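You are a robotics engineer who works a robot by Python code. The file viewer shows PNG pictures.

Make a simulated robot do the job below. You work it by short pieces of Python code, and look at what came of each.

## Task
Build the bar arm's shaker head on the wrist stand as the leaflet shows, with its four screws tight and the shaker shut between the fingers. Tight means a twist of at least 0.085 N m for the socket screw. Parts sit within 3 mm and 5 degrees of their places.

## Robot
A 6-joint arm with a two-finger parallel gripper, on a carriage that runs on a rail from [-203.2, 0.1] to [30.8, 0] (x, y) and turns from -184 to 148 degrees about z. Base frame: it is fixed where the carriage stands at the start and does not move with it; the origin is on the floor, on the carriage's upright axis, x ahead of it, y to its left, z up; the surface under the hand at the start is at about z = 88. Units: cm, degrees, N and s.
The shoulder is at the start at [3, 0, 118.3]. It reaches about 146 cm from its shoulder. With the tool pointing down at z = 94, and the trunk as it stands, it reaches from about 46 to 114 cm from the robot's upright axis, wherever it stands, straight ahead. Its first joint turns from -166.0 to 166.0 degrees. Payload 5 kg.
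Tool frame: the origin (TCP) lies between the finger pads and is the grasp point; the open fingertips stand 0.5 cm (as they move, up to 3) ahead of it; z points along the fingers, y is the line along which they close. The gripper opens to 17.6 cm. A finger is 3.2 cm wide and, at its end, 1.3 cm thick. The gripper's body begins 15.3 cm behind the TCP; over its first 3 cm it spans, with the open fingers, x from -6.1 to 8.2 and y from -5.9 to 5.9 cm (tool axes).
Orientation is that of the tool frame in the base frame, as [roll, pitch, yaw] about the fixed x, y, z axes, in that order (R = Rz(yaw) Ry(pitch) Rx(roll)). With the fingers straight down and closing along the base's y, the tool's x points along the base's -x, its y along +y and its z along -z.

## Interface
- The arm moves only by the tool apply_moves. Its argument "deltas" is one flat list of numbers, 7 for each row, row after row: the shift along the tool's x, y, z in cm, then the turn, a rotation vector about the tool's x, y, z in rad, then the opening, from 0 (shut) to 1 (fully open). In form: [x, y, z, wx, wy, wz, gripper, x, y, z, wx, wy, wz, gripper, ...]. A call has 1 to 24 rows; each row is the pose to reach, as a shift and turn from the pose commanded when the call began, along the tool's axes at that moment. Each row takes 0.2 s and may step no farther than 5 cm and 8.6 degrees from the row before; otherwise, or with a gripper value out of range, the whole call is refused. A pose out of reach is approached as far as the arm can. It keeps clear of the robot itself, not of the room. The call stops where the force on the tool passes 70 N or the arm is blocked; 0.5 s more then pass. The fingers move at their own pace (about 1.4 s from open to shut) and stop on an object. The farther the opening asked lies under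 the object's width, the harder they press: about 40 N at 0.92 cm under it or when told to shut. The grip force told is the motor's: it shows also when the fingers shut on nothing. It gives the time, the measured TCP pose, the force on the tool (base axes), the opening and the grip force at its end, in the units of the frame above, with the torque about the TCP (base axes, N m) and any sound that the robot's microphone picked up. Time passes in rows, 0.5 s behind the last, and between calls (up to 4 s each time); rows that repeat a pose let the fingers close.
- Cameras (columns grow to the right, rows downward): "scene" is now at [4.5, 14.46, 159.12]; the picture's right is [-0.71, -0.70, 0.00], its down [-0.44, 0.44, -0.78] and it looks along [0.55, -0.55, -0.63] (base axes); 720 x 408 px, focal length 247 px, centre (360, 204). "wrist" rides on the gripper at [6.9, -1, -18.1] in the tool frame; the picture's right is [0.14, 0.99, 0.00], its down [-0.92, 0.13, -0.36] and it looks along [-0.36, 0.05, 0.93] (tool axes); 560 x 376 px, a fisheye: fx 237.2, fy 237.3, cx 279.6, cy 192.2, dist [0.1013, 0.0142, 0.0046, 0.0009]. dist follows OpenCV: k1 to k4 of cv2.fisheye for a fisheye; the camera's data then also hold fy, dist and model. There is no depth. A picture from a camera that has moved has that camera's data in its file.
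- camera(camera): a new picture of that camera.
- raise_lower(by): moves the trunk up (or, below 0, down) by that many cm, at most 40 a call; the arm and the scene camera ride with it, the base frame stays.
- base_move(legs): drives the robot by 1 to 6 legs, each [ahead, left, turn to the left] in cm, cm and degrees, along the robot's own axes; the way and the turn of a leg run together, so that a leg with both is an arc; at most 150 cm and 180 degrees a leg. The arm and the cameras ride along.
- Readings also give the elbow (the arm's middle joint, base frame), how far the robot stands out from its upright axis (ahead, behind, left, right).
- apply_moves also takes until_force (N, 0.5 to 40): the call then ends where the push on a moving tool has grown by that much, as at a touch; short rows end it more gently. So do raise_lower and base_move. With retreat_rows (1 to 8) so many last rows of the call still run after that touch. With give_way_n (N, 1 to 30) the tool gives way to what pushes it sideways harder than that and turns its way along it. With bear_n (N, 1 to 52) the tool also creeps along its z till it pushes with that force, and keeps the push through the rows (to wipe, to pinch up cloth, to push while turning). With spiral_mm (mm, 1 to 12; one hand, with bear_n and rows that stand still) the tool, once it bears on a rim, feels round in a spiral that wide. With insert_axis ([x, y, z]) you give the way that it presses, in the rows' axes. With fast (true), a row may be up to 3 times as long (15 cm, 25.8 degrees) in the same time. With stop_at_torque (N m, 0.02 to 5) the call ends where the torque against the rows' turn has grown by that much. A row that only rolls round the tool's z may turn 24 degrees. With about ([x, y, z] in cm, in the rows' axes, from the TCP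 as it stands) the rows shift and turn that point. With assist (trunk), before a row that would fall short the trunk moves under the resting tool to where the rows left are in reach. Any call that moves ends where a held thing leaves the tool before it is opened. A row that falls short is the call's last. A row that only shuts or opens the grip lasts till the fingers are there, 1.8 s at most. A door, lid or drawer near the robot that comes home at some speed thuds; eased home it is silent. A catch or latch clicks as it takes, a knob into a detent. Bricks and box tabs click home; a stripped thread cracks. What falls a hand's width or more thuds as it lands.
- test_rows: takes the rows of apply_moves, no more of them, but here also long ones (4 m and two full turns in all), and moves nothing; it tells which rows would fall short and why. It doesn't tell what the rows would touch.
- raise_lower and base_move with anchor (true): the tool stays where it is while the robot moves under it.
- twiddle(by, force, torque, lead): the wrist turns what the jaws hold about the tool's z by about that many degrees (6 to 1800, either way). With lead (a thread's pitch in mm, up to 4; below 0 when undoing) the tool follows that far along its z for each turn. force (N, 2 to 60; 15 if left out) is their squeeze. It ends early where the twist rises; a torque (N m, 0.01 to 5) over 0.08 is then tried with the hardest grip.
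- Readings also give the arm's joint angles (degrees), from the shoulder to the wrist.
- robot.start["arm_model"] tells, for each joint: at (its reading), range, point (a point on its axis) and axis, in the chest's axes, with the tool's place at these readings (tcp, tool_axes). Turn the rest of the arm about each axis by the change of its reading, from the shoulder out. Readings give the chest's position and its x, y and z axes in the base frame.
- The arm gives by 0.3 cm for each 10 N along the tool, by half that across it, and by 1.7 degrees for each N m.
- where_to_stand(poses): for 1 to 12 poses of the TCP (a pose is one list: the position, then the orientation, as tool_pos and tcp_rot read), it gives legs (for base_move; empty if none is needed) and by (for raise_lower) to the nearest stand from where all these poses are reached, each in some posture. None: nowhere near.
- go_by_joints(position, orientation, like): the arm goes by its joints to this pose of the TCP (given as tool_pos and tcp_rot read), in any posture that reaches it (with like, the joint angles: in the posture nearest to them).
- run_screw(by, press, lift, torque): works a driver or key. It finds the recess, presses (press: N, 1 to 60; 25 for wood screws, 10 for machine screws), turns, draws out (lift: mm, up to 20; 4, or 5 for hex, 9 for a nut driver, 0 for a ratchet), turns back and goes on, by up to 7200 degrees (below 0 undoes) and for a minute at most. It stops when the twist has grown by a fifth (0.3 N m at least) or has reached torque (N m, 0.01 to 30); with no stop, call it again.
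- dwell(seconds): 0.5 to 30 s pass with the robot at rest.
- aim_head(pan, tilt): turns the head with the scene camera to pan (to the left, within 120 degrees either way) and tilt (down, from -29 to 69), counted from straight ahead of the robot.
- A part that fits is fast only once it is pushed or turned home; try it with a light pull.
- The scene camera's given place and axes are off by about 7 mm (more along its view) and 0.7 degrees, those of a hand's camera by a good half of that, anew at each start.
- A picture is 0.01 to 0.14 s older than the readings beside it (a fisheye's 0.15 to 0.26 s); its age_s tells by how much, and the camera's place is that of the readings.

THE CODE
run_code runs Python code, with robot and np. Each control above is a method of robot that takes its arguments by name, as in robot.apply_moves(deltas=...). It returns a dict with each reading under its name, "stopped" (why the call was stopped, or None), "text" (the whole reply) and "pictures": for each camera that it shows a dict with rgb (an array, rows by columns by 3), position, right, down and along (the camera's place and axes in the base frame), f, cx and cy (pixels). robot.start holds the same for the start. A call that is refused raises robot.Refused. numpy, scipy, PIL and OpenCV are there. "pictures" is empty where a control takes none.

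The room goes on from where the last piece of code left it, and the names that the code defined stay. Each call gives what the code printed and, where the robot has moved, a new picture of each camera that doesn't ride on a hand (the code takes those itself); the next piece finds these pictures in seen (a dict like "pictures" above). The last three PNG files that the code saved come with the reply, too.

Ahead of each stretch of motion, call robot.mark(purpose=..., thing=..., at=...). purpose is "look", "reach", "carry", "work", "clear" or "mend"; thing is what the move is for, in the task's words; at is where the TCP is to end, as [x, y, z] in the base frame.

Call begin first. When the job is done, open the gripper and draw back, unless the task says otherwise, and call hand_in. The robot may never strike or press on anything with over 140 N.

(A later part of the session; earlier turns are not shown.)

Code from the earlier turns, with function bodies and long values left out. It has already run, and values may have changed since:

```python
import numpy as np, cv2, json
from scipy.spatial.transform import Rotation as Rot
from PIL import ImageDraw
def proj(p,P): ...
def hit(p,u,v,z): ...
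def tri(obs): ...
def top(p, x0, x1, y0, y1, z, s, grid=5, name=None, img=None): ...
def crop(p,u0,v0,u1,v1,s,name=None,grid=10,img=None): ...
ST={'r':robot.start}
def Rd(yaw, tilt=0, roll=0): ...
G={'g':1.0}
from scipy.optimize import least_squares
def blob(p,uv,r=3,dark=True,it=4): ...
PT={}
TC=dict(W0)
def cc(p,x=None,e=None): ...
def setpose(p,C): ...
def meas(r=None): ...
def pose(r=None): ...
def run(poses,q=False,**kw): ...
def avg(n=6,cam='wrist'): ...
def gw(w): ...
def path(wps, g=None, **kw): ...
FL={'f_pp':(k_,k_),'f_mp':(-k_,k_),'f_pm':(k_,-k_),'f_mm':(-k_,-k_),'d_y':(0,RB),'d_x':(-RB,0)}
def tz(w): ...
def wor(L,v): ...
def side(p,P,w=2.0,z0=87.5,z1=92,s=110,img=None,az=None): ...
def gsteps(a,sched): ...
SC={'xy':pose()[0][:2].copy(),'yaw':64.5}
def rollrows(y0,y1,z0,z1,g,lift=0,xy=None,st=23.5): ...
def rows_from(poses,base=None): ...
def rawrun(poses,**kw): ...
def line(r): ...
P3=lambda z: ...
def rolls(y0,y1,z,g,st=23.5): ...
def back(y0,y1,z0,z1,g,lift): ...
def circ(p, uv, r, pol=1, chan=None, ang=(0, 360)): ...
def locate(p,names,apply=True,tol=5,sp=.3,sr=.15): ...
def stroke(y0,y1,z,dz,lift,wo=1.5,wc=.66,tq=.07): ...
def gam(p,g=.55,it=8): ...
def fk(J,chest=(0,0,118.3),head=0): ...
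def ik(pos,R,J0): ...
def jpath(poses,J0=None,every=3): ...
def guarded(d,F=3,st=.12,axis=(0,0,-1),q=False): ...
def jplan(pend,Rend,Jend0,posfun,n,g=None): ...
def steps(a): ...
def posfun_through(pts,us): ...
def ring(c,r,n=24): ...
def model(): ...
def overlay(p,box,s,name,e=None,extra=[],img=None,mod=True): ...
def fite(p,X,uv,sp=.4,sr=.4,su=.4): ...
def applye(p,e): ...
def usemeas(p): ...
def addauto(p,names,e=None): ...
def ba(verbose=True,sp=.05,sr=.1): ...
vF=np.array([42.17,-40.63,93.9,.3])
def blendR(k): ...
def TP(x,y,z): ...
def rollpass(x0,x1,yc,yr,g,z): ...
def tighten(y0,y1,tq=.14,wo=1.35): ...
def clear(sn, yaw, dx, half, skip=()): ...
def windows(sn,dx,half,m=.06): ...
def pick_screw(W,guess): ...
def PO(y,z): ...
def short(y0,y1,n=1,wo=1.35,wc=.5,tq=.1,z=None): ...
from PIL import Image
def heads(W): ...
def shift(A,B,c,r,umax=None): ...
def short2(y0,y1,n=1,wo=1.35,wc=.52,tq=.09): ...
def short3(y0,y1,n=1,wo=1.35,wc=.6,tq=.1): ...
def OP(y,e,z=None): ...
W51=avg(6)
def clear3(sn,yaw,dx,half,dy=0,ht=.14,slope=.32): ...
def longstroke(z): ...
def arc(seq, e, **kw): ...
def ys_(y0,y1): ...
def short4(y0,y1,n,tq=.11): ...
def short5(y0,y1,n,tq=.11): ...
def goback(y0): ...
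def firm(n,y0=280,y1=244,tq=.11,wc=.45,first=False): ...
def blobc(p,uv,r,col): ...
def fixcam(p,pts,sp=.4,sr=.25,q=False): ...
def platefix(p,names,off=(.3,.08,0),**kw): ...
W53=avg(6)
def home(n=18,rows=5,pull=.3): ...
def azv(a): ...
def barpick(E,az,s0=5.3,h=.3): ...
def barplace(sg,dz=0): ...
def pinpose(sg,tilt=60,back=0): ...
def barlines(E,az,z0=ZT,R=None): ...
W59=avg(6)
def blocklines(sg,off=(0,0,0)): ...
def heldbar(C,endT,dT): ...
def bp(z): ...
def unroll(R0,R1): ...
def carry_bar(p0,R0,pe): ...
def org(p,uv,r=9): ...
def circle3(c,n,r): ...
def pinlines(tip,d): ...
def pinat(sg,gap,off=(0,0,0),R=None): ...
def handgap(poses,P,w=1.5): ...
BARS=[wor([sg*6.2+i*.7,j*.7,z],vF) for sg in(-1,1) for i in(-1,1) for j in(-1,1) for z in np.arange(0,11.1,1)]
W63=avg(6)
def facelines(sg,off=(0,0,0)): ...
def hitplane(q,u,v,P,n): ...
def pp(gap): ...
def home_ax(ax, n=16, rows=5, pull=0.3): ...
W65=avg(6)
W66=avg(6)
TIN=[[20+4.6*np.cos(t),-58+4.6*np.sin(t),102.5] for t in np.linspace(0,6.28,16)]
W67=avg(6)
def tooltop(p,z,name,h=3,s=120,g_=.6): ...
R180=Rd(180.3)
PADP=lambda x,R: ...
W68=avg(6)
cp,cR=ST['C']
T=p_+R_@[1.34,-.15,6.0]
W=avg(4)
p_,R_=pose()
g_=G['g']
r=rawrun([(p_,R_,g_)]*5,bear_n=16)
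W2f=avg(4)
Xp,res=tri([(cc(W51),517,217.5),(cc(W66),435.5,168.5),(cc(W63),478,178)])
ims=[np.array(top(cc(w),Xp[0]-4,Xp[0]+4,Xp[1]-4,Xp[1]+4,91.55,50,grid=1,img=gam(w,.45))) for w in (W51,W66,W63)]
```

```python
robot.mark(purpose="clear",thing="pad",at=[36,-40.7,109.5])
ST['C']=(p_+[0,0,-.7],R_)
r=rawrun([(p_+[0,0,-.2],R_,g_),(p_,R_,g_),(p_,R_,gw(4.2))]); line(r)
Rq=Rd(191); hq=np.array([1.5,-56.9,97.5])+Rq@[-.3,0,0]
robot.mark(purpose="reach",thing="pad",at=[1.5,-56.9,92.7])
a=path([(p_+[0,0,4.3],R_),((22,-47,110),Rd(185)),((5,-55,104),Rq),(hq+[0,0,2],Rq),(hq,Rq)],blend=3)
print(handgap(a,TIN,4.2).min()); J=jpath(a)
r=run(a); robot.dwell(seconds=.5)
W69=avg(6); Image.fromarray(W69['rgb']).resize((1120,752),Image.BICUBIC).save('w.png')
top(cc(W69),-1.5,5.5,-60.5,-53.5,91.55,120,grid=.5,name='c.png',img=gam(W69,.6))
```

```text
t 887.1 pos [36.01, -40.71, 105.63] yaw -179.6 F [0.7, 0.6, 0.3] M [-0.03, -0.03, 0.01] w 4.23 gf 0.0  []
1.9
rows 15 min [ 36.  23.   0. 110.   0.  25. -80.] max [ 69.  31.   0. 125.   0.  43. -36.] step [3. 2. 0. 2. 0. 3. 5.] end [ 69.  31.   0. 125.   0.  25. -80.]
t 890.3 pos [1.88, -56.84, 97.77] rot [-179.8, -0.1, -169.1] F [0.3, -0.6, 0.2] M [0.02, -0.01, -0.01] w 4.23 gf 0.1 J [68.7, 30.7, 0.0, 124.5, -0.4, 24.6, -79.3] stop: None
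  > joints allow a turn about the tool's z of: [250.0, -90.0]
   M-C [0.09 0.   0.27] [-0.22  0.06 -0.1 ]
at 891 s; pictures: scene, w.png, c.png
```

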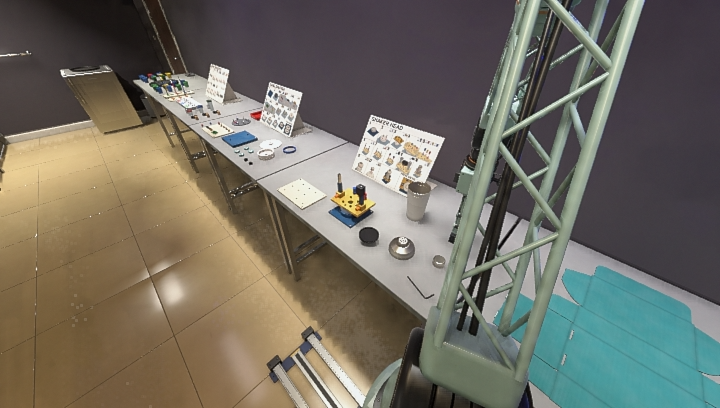

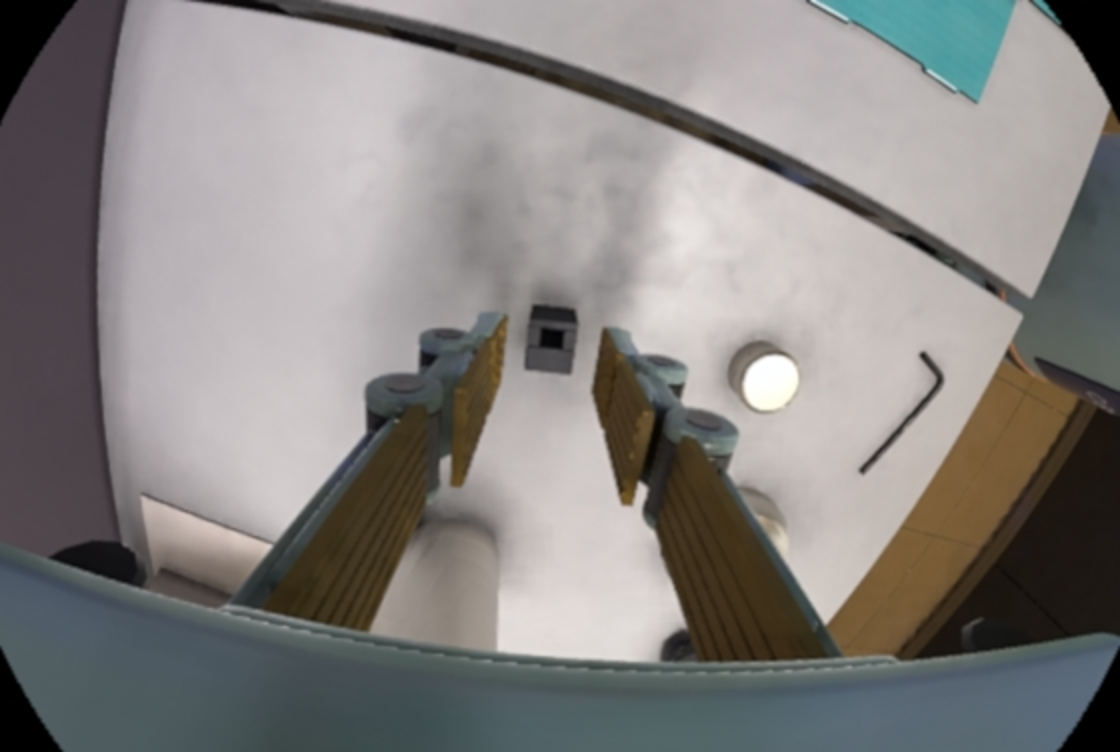

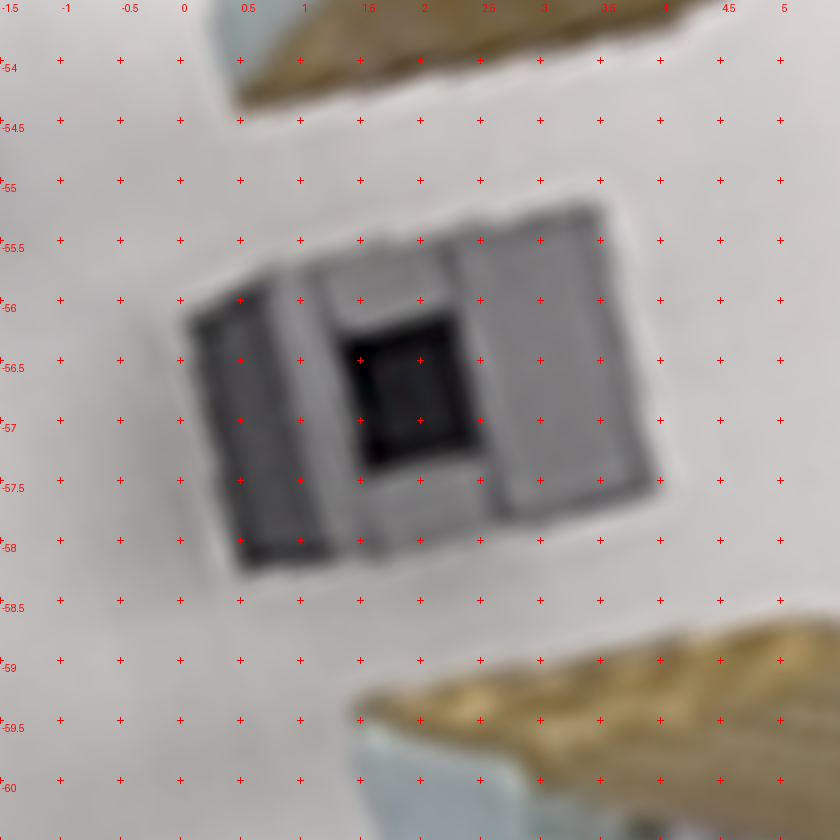

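```python
uvh=proj(cc(W69),np.array([1.92,-56.8,91.55]))
cp,cR=ST['C']; ST['C']=(cp+[0.05,0,.24],cR); setpose(W69,pose())
X=hit(cc(W69),*uvh,91.55); print(X)
Rq=Rd(191.2); pq=np.r_[X[:2],92.65]
r=run(path([(pq+[0,0,2.3],Rq),(pq,Rq)],step=2.2,blend=1))
W=avg(3); b=blob(W,(275,183),9); o=hit(cc(TC),*b,1.1); print(b,o)
a=[]
if abs(o[1])>.12 and abs(o[1])<.6: pq=pq+Rq@[0,o[1],0]; a=[(pq,Rq,gw(3.3))]
r=rawrun(a+[(pq,Rq,gw(1.85))]); line(r)
Wg=avg(4)
Tp=wor([6.2,0,11],vF); R0_=Rd(.3); hv=np.r_[Tp[:2]+[-1.4,0],110.8]
robot.mark(purpose="carry",thing="pad",at=[48.4,-40.6,105.6])
a=path([(pq+[0,0,5],Rq),((5,-53,108),Rd(160)),((22,-46,113.5),Rd(95)),((40,-41.5,113.5),Rd(25)),(hv+[-1,0,1.6],Rd(3)),(hv,R0_)],blend=4,ang=8.2); steps(a)
OB=np.array(BARS+TIN)
print([float(round(min(np.linalg.norm(OB-c,axis=1).min() for c in PADP(x,R)),1)) for x,R,_ in a]); J=jpath(a)
r=run(a); robot.dwell(seconds=.5)
W70=avg(6); Image.fromarray(W70['rgb']).resize((1120,752),Image.BICUBIC).save('w.png')
Image.fromarray(np.hstack([np.array(tooltop(Wg,1.1,None,3,100)),np.array(tooltop(W70,r['tool_pos'][2]-104.95,None,3,100))])).save('c.png')
```

```text
[  2.03513799 -56.78606752  91.55      ]
t 892.3 pos [1.95, -56.82, 92.59] rot [-179.7, -0.2, -169.1] F [-0.4, -0.3, 0.0] M [-0.01, 0.01, 0.0] w 4.23 gf 0.0 J [68.6, 35.2, 0.0, 125.6, -0.8, 19.0, -78.8] stop: None
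  > joints allow a turn about the tool's z of: [250.0, -90.0]
   M-C [-0.09 -0.03 -0.06] [-0.33  0.14 -0.3 ]
[274.7812106  184.93128288] [-0.16016549  0.00850109  1.1       ]
t 893.1 pos [1.94, -56.84, 92.56] yaw -168.6 F [0.0, -0.4, 0.4] M [0.04, -0.03, -0.04] w 2.64 gf 27.7  ['mean force: [-0.03, -0.09, -0.03]']
max step 3.57 8.02
[16.9, 14.3, 12.3, 10.7, 9.6, 8.8, 7.4, 6.3, 5.8, 5.7, 5.9, 6.7, 7.5, 8.5, 9.3, 8.7, 6.9, 5.5, 4.6, 4.1, 4.1, 4.0, 4.4, 4.7, 3.3, 2.0, 1.6, 1.5]
rows 28 min [ 31.  20.   0.  96.   0.  21. -80.] max [ 69.  33.   0. 125.   0.  52. 149.] step [ 2.  3.  0.  2.  0.  4. 10.] end [ 31.  33.   0.  96.   0.  51. 149.]
t 899.4 pos [46.81, -40.69, 110.55] rot [179.7, 0.2, 0.3] F [0.3, 0.3, -0.4] M [-0.05, 0.01, 0.02] w 2.64 gf 27.3 J [31.0, 33.0, 0.0, 96.5, -0.5, 50.5, 148.9] stop: None
  > joints allow a turn about the tool's z of: [20.0, -320.0]
   M-C [-0.16 -0.09 -0.25] [-0.3  0.2  0. ]
at 900 s; pictures: scene, w.png, c.png
```

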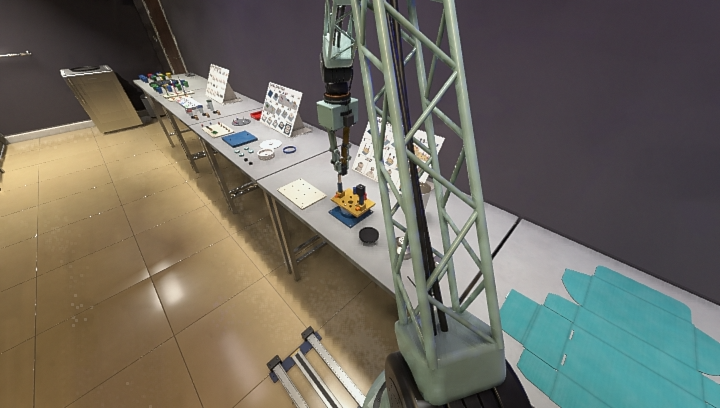

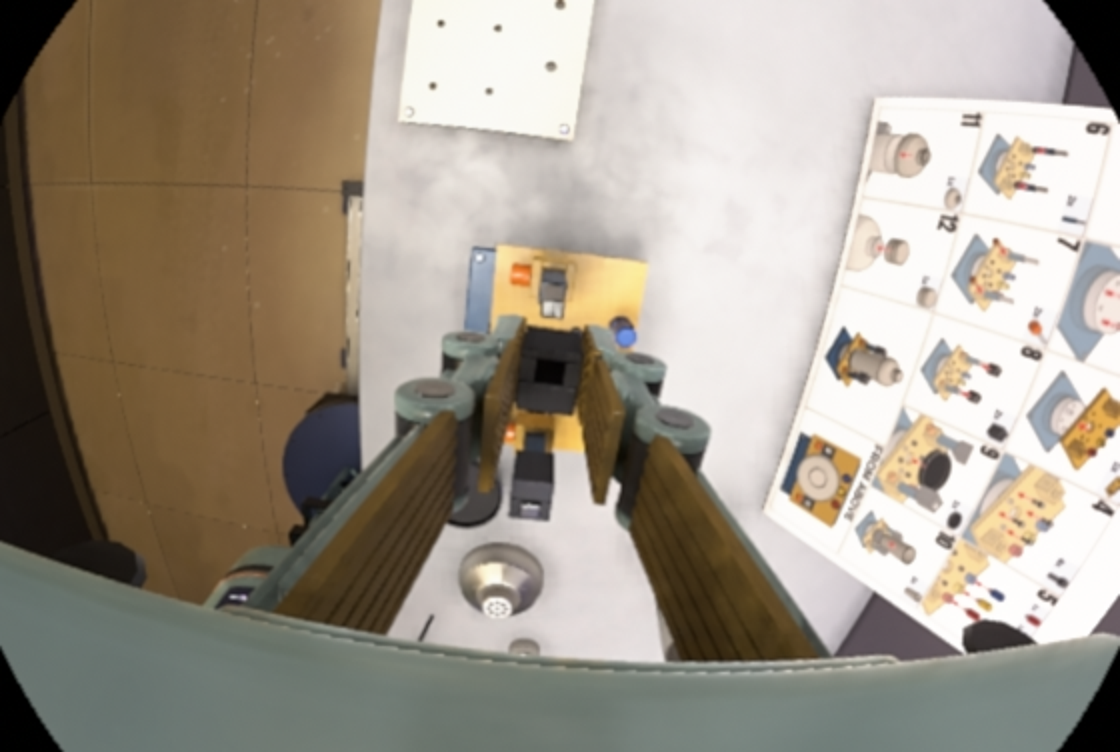

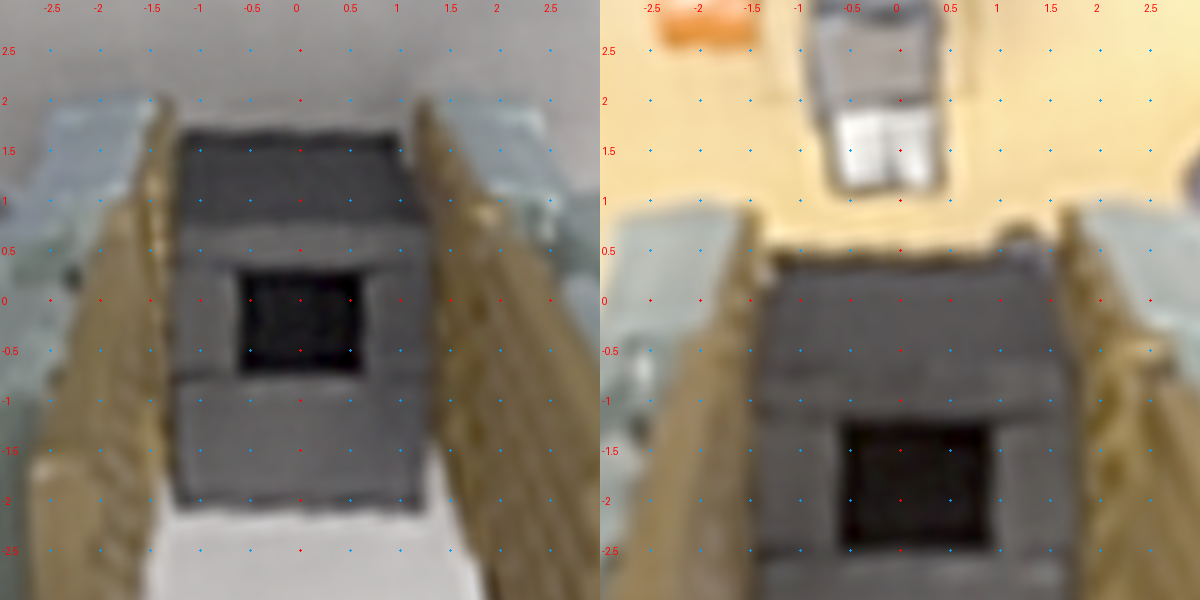

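```python
cp,cR=ST['C']; ST['C']=(cp+[-.1,-.05,-.2],Rot.from_rotvec(np.radians([-.2,.15,0])).as_matrix()@cR); p_,R_=pose()
T=p_+R_@[1.51,-.14,5.62]; print(T)
SC['xy']=(T-R0_@[-.2,.01,0])[:2]
r=run(path([(P3(110.25),R0_),(P3(109.8),R0_)],step=1.5,blend=.4))
r=guarded(4.8,F=7,st=.25)
print('pad bottom',r['tool_pos'][2]-4.46)
W=avg(4); tooltop(W,1.05,'c.png')
```

```text
[ 48.36444235 -40.51925787 104.97558603]
t 901.1 pos [48.62, -40.48, 109.84] rot [180.0, -0.1, 0.4] F [0.5, -0.3, -0.3] M [0.01, 0.0, 0.0] w 2.64 gf 27.6 J [30.5, 34.4, 0.0, 94.8, 0.2, 50.7, 149.0] stop: None
  > joints allow a turn about the tool's z of: [20.0, -320.0]
   M-C [0.06 0.03 0.04] [ 0.  -0.1  0.1]
t 905.6 pos [48.64, -40.51, 105.49] yaw 0.4 F [-0.1, 0.3, 0.6] M [0.01, 0.0, -0.04] w 2.64 gf 27.5 stopped in row 20: the force on the tool changed by as much as was asked; the commanded pose now lies on the row's line, as far along as the tool got []
   C [ 48.56 -40.51 105.45]
pad bottom 101.03
at 906 s; pictures: scene, c.png
```

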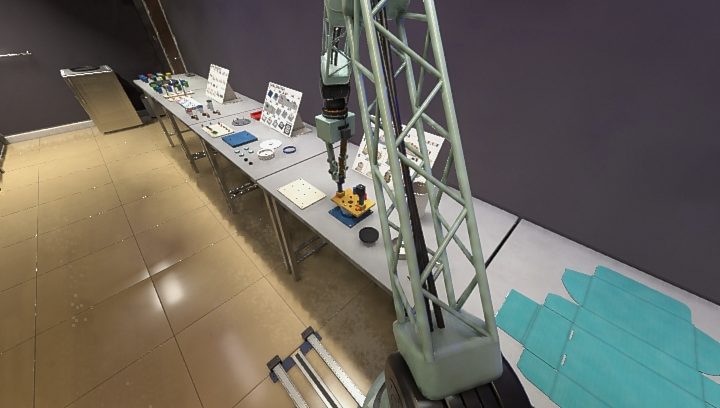

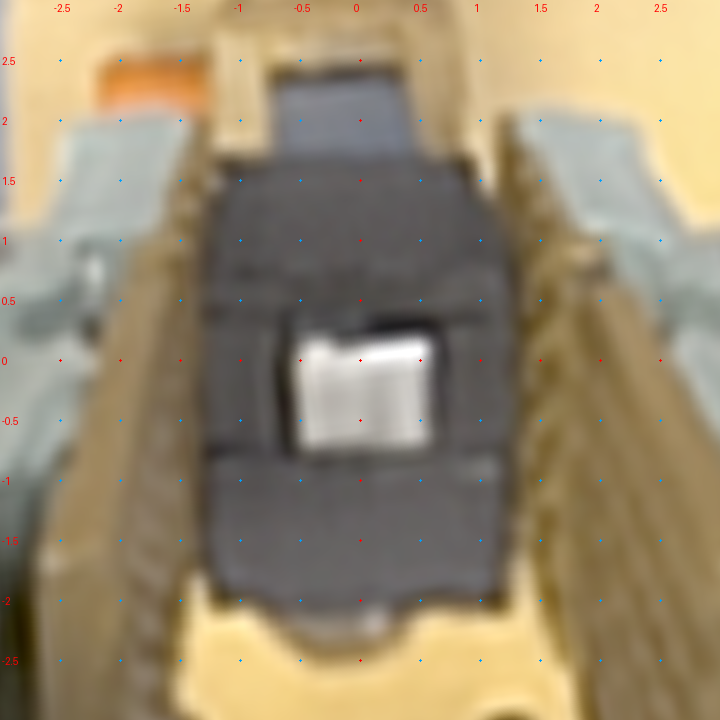

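```python
def ringfit(obs,c0,r0):
    # obs: list of (camera, [uv...]) on one level circle
    def f(v):
        out=[]
        for q,uvs in obs:
            for u in uvs:
                X=hit(q,u[0],u[1],v[2]); d=np.linalg.norm(X-q['position']); C=np.array(circle3([v[0],v[1],v[2]],[0,0,1],v[3]))
                t=np.linspace(0,2*np.pi,360); C=np.c_[v[0]+v[3]*np.cos(t),v[1]+v[3]*np.sin(t),np.full(360,v[2])]
                out.append(np.sign(np.hypot(X[0]-v[0],X[1]-v[1])-v[3])*np.linalg.norm(proj(q,C)-u,axis=1).min())
        return np.array(out)
    s=least_squares(f,np.r_[c0,r0],loss='soft_l1',diff_step=1e-4); print(np.round(s.x,2),np.round(np.abs(s.fun).mean(),2)); return s.x
ims=[np.array(top(cc(w),20,32,-41,-29,91,36,grid=1,img=gam(w,.6))) for w in (W53,W68,W65)]
Image.fromarray(np.hstack(ims)).save('c.png')
Image.fromarray(np.hstack([np.array(crop(W63,405,190,545,280,5,None,img=gam(W63,.5))),np.array(crop(W66,330,185,500,275,5,None,img=gam(W66,.5)))[:450]])).save('c2.png')
```

```text
at 906 s; pictures: c.png, c2.png
```

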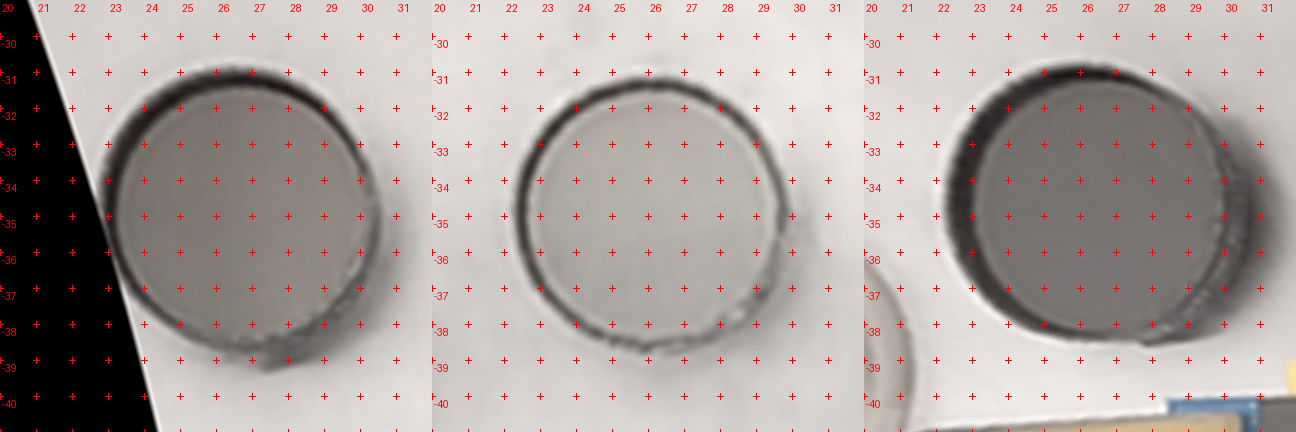

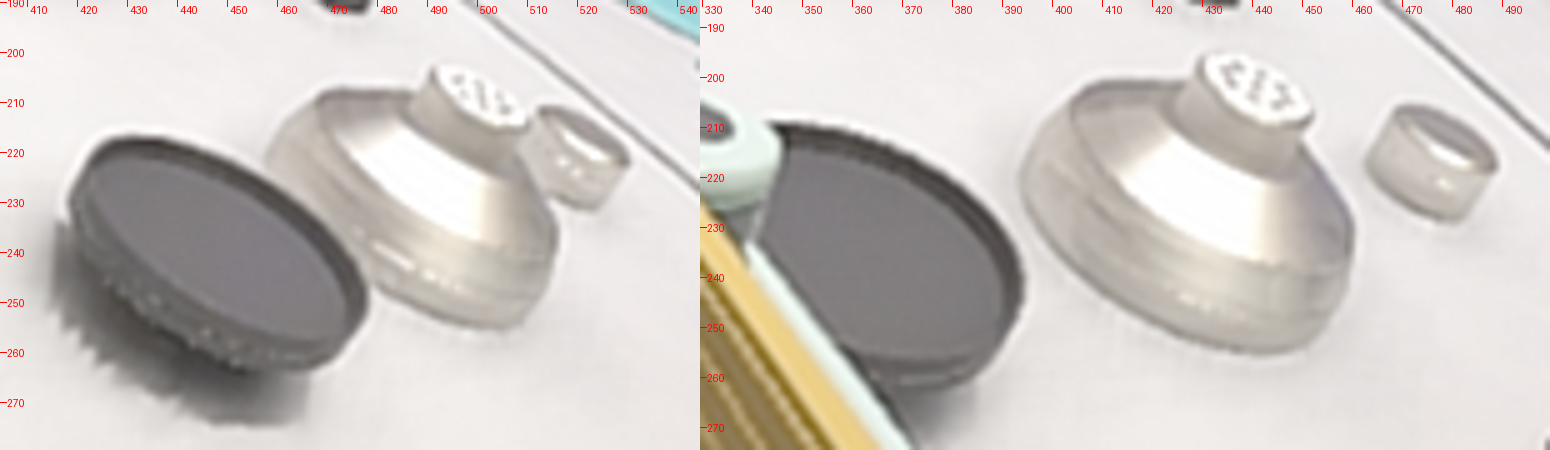

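```python
def silh(p,P,prof,box,s,img=None):
    L=[circle3([P[0],P[1],z],[0,0,1],r_) for z,r_ in prof]; q=cc(p); im=crop(p,*box,s,None,img=img); d=ImageDraw.Draw(im)
    for l in L:
        uv=(proj(q,np.array(l))-box[:2]+.5)*s; d.line([tuple(x) for x in uv],fill=(255,0,255))
    return im
Xs,res=tri([(cc(W63),500,209),(cc(W66),440.3,202.3),(cc(W65),543.5,134),(cc(W59),110.5,182),(cc(W70),248.5,303.5),(cc(W51),413,278)]); print('strainer top',Xs,res)
Xc,res=tri([(cc(W63),521.5,216.5),(cc(W66),479,212.3),(cc(W69),385,190.5),(cc(W59),47,203),(cc(W51),465,275)]); print('cap top',Xc,res)
ims=[side(W63,(26.2,-34.9,0),5,86.5,94.5,55,img=gam(W63,.45)),side(W66,Xs,5.5,86.5,96.5,44,img=gam(W66,.9)),side(W66,Xc,2.5,86.5,92,80,img=gam(W66,.9))]
Image.fromarray(np.hstack(ims)).save('c.png')
crop(W67,0,20,195,185,6,'c2.png',img=gam(W67,.8))
```

```text
strainer top [ 13.53501237 -39.31594466  93.11528154] [array([0.8, 0.6]), array([-0.1, -0.7]), array([-0.3, -0.2]), array([ 1. , -0.8]), array([0.1, 0.2]), array([ 1. , -0.7])]
cap top [  0.41620213 -43.38795171  90.21011223] [array([ 0.1, -0.1]), array([-0.5, -1.5]), array([-0.3, -1.6]), array([-0.3, -0.6]), array([-1.7,  0.1])]
elev 27
elev 24
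elev 20
at 906 s; pictures: c.png, c2.png
```

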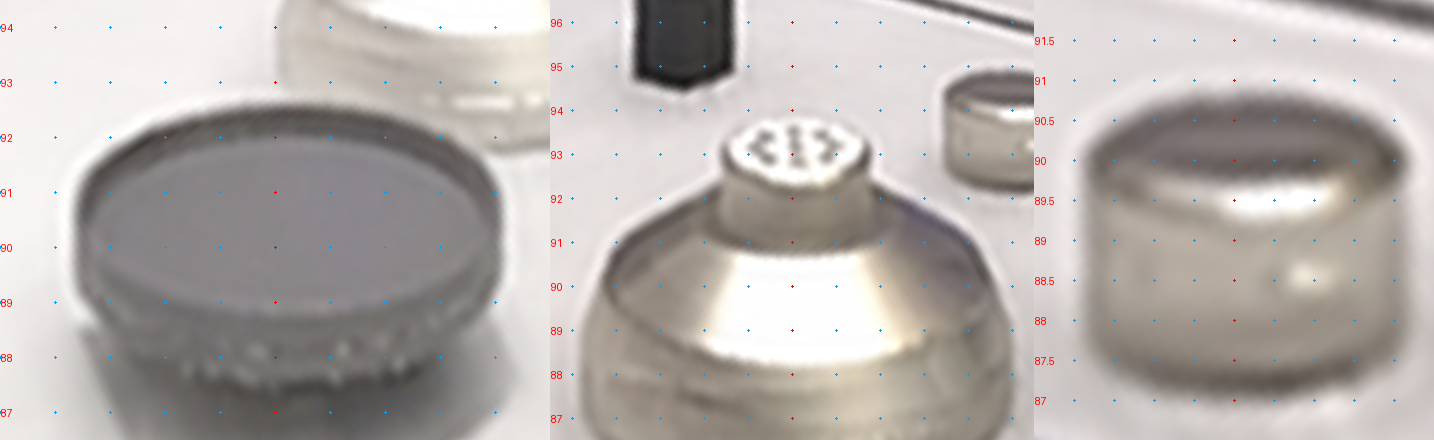

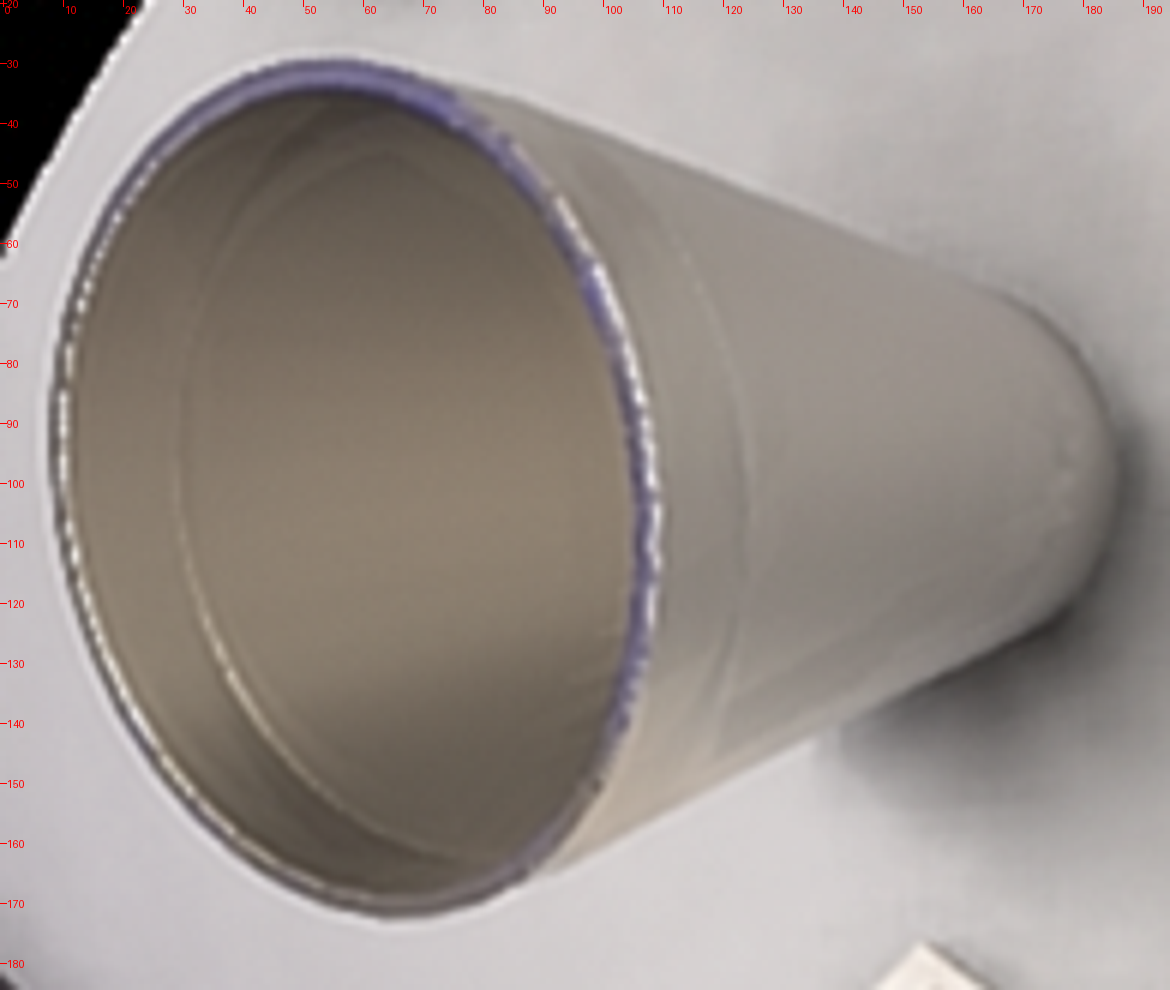

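```python
robot.mark(purpose="clear",thing="pad",at=[48.6,-40.5,109.5])
p_,R_=pose(); r=rawrun([(p_,R_,gw(3.8))])
R0_=Rd(0); Cs=np.array([26.2,-34.9]); hs=np.r_[Cs+[0,3.5],96.5]
robot.mark(purpose="reach",thing="seat disc",at=[26.2,-31.4,93.2])
a=path([(p_+[0,0,4.2],R_),((43,-33,109.3),R0_),((29,-31.4,104),R0_),(hs+[0,0,2],R0_),(hs,R0_)],blend=3); a=gsteps(a,[(3,2.0)])
PADS=[wor([sg*x,y,z],vF) for sg in(-1,1) for x in(4.35,5.8,7.2) for y in(-1.3,0,1.3) for z in(7,8.8,10.6,11)]
print(handgap(a,BARS+PADS,2.5))
r=run(a); robot.dwell(seconds=.5)
W71=avg(8); Image.fromarray(W71['rgb']).resize((1120,752),Image.BICUBIC).save('w.png')
top(cc(W71),21.5,31,-39.5,-30,90.85,100,grid=1,name='c.png',img=gam(W71,.5))
```

```text
[0.  1.7 1.7 3.9 4.1 4.1 4.2 5.4 6.5 6.7 6.6 6.6]
t 908.8 pos [26.24, -31.39, 96.59] rot [179.9, 0.0, -0.1] F [-0.3, 0.4, -0.2] M [0.01, -0.03, -0.01] w 2.03 gf 0.0 J [33.9, 29.5, 0.0, 130.8, -0.4, 19.6, 146.5] stop: None
  > joints allow a turn about the tool's z of: [20.0, -320.0]
   M-C [0.04 0.01 0.09] [-0.1  0.  -0.1]
at 909 s; pictures: scene, w.png, c.png
```

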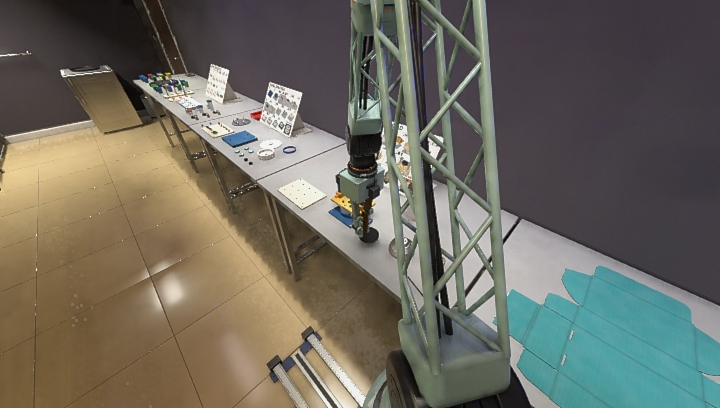

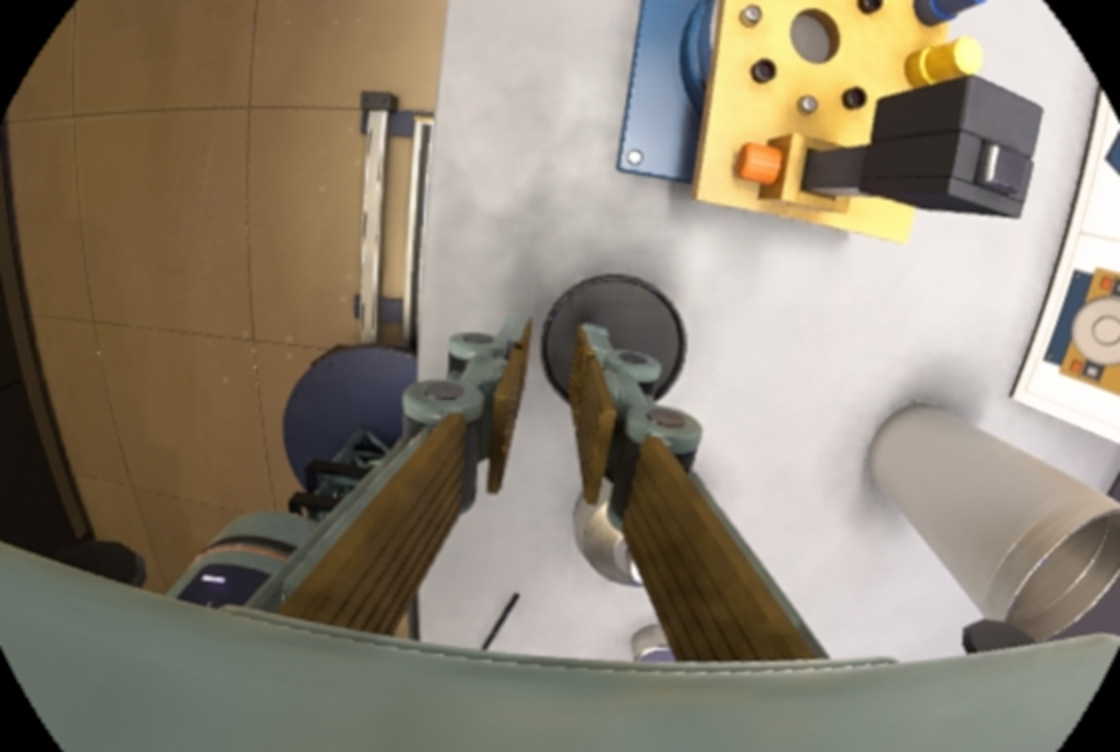

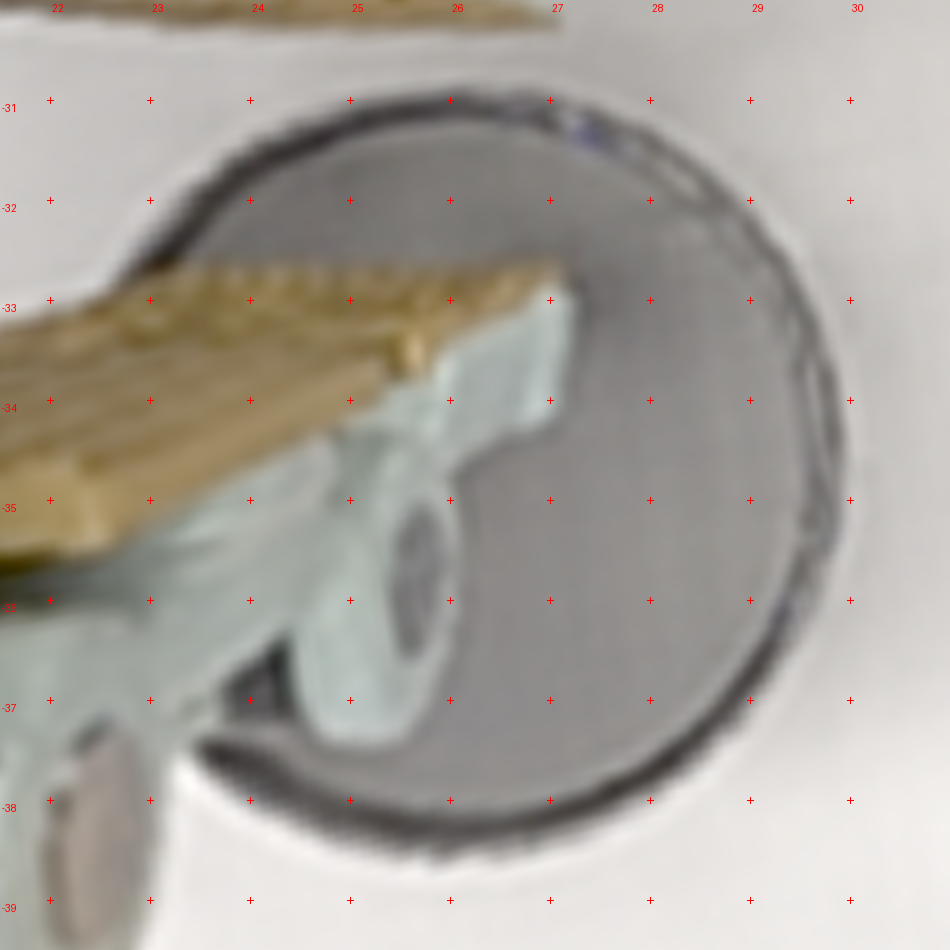

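```python
def stfix(p,names):
    q=cc(p); pts=[]
    for n in names:
        X=PT[n] if n[0] in'ch' else wor((*FL[n],.3),vF); d=np.linalg.norm(X-q['position']); uv=proj(q,X)
        b=blob(p,uv,.5*237/d+1,n[0]!='c',8); pts.append((X,b)); print(n,np.round(b-uv,1),end=' ')
    return fixcam(p,pts)
q63=stfix(W63,['c_mp','c_pp','f_mp','f_mm','f_pm','h1','h2','h3','h4']); q65=stfix(W65,['c_mp','c_pp','f_mp','f_mm','f_pm','f_pp','h1','h3']); q71=stfix(W71,['c_mp','f_mp','f_mm'])
Cs=hit(q71,*proj(cc(W71),np.array([26.0,-34.71,90.85])),90.85); print(Cs)
def silq(p,q,P,prof,box,s,img=None):
    im=crop(p,*box,s,None,img=img); d=ImageDraw.Draw(im)
    for (z,r_),col in zip(prof,[(255,0,255),(0,255,255),(255,255,0),(0,255,0),(255,0,0)]*2):
        t=np.linspace(0,2*np.pi,90); uv=(proj(q,np.c_[P[0]+r_*np.cos(t),P[1]+r_*np.sin(t),np.full(90,z)])-box[:2]+.5)*s
        for x in uv: d.ellipse([x[0]-1,x[1]-1,x[0]+1,x[1]+1],fill=col)
    return np.array(im)
prof=[(90.85,3.85),(90.25,3.55),(89.7,3.85)]
Image.fromarray(np.hstack([silq(W63,q63,Cs,prof,np.array([410,205,485,280]),9,gam(W63,.4)),silq(W65,q65,Cs,prof,np.array([397,100,472,175]),9,gam(W65,.4))])).save('c.png')
```

```text
c_mp [11.1  2. ] c_pp [-0.9 -1.5] f_mp [-0.4 -1.4] f_mm [-0.2 -1. ] f_pm [-0.3 -1.1] h1 [-1.3 -1.7] h2 [-1.2 -1.8] h3 [-1.1 -1.2] h4 [-0.8 -1.2] fix [-0.13 -0.04 -0.22 -0.25 -0.03  0.23] res [-11.   -2.8  -0.    0.3   0.2   0.2   0.1  -0.1   0.   -0.   -0.    0.1  -0.1   0.1   0.2  -0.1  -0.   -0.2]
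c_mp [-0.9  2. ] c_pp [-1.5  2.4] f_mp [-0.5  2.8] f_mm [1.1 1.5] f_pm [-1.1  0.4] f_pp [-1.4  4.2] h1 [-1.3  2.6] h3 [-1.4  2.8] fix [-0.03 -0.2  -0.27  0.07 -0.06 -0.17] res [ 0.9  0.1  0.5  0.   0.  -0.2 -1.6  0.3 -0.3  1.5  0.2 -1.6 -0.   0.  -0.3 -0.3]
c_mp [-0.2  0.5] f_mp [-0.1  0.5] f_mm [-0.5  0.7] fix [ 0.04 -0.01  0.01 -0.07 -0.04  0.05] res [ 0.  -0.1 -0.2  0.2  0.1 -0.1]
[ 26.04370497 -34.72493612  90.85      ]
at 909 s; pictures: c.png
```

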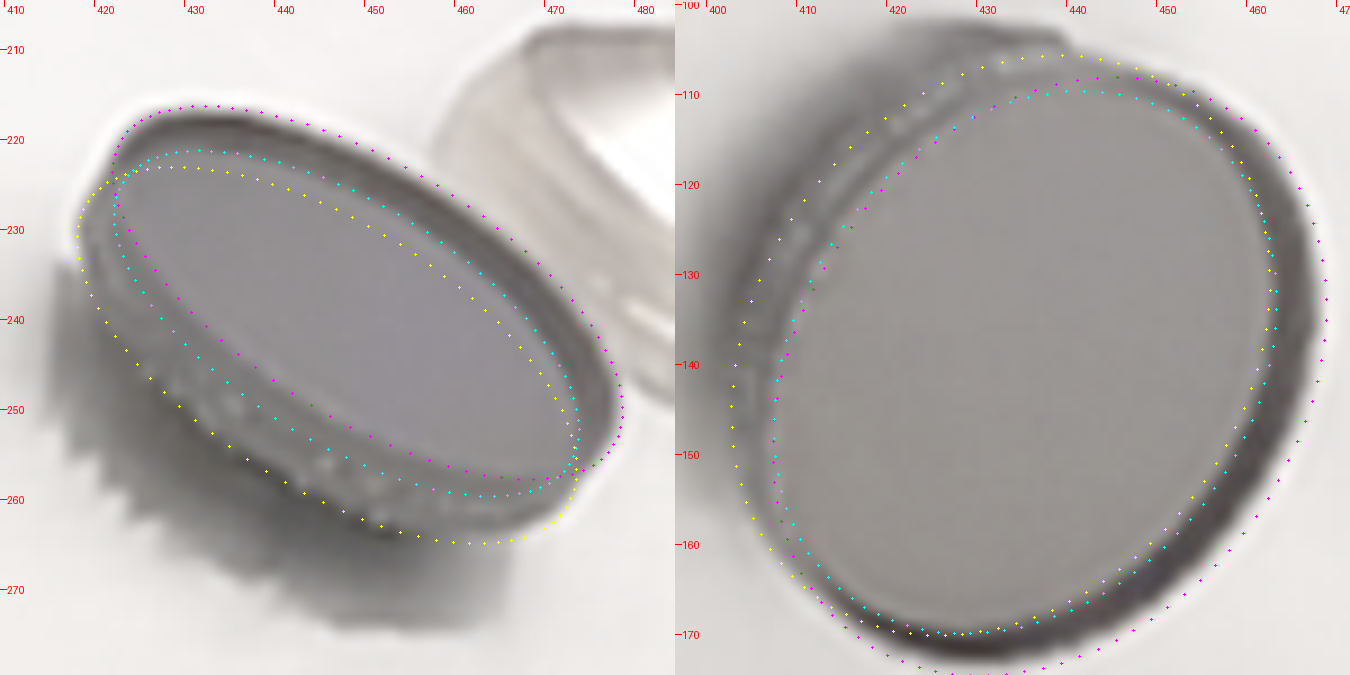

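```python
ps=np.array([26.0,-34.71+3.47,93.2])
a=path([(ps+[0,0,1.4],R0_),(ps,R0_)],step=1.6,blend=.6,g=gw(1.55))
r=run(a)
W72=avg(6); tooltop(W72,r['tool_pos'][2]-90.78,'c.png',8,55,.5)
```

```text
t 910.4 pos [26.27, -31.24, 93.18] rot [179.9, 0.1, -0.1] F [0.1, 0.3, -0.7] M [0.04, 0.0, -0.01] w 1.53 gf 0.0 J [33.8, 32.7, 0.0, 131.8, -0.5, 15.5, 146.7] stop: None
  > joints allow a turn about the tool's z of: [20.0, -320.0]
   M-C [ 0.27  0.   -0.02] [-0.1  0.1 -0.1]
at 910 s; pictures: scene, c.png
```

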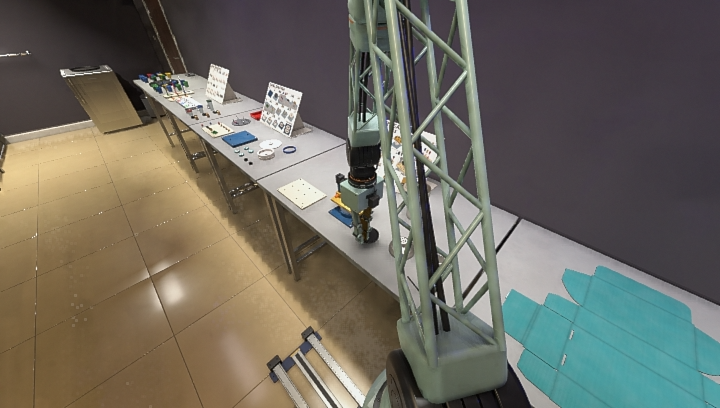

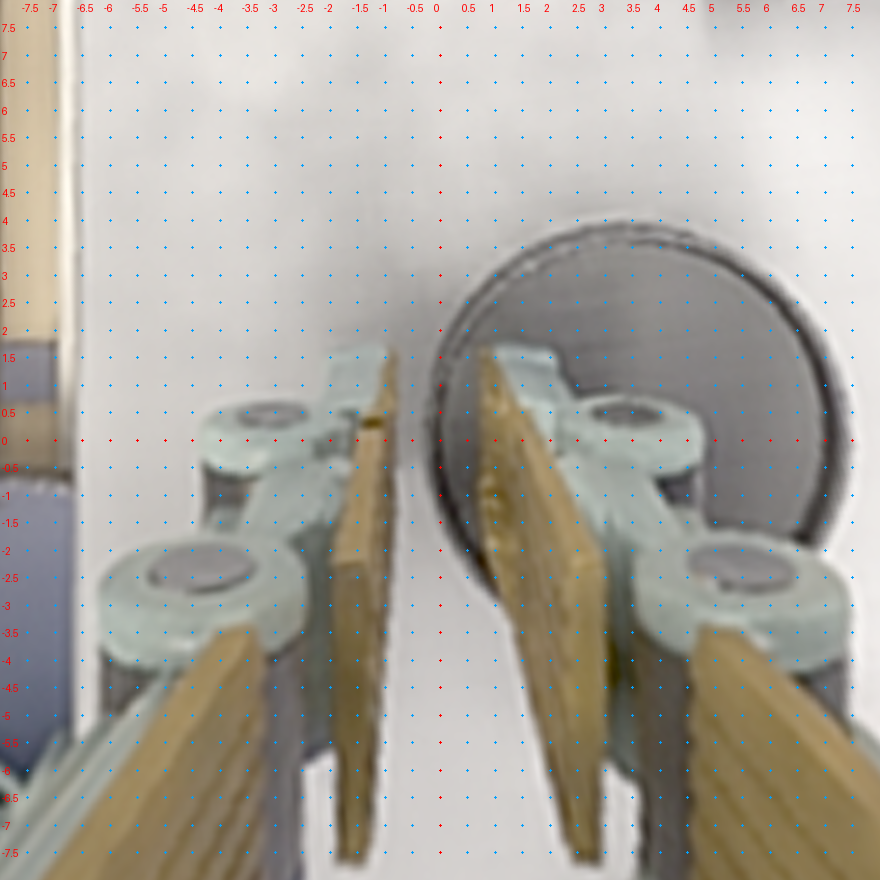

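```python
ps=ps+R0_@[0,.05,.04]
r=rawrun([(ps,R0_,gw(1.1)),(ps,R0_,0)]); line(r)
Wg=avg(4)
robot.mark(purpose="carry",thing="seat disc",at=[42.2,-37.1,98.2])
r=run(path([(ps+[0,0,2.5],R0_)],step=1.5))
W=avg(4)
Image.fromarray(np.hstack([np.array(tooltop(w,2.4,None,8,40,.5)) for w in (Wg,W)])).save('c.png')
```

```text
t 911.4 pos [26.22, -31.27, 93.2] yaw -0.1 F [-0.4, -0.6, 0.6] M [-0.06, -0.04, -0.03] w 0.56 gf 37.1  []
t 912.5 pos [25.88, -31.28, 95.55] rot [-180.0, 0.1, -0.1] F [-0.5, -0.8, -0.9] M [0.07, 0.02, 0.01] w 0.56 gf 36.8 J [34.0, 30.3, 0.0, 131.3, -0.3, 18.4, 146.3] stop: None
  > joints allow a turn about the tool's z of: [20.0, -320.0]
   M-C [-0.12  0.01 -0.11] [ 0.   0.1 -0.1]
at 913 s; pictures: scene, c.png
```

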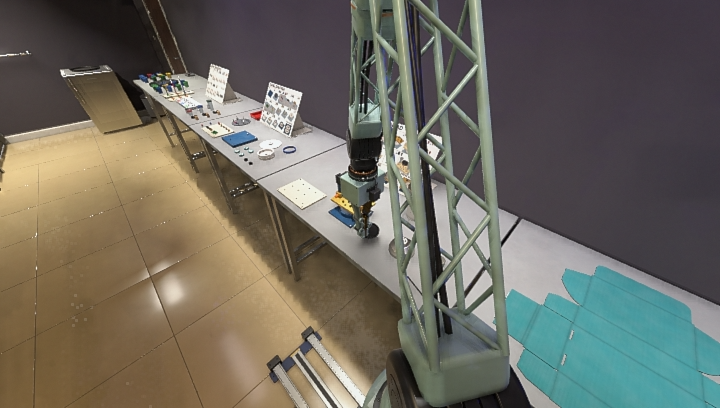

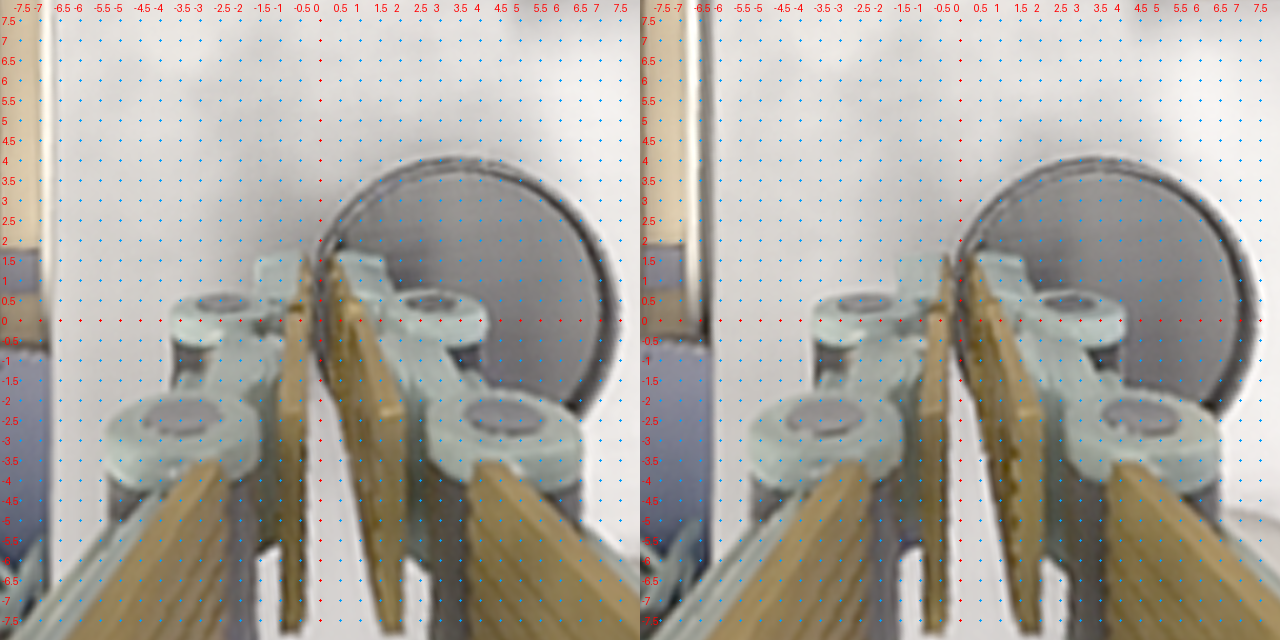

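```python
p_,R_=pose()
a=path([((27,-29,100),R0_),((38,-28,100.6),R0_),((42.1,-29,100.6),R0_),((42.1,-30.6,100.6),R0_)],blend=3)
r=run(a); robot.dwell(seconds=.5)
W73=avg(8); Image.fromarray(W73['rgb']).resize((1120,752),Image.BICUBIC).save('w.png')
top(cc(W73),37,47,-47,-36,93.9,80,grid=1,name='c.png',img=gam(W73,.8))
tooltop(W73,2.4,'c2.png',8,55,.5)
```

```text
t 914.6 pos [42.14, -30.47, 100.61] rot [-180.0, 0.0, -0.1] F [-1.0, -0.2, -0.5] M [0.04, -0.03, -0.04] w 0.56 gf 37.1 J [26.0, 33.0, 0.0, 112.7, -0.1, 34.3, 154.1] stop: None
  > joints allow a turn about the tool's z of: [20.0, -320.0]
   M-C [0.04 0.13 0.01] [ 0.  -0.  -0.1]
at 915 s; pictures: scene, w.png, c.png, c2.png
```

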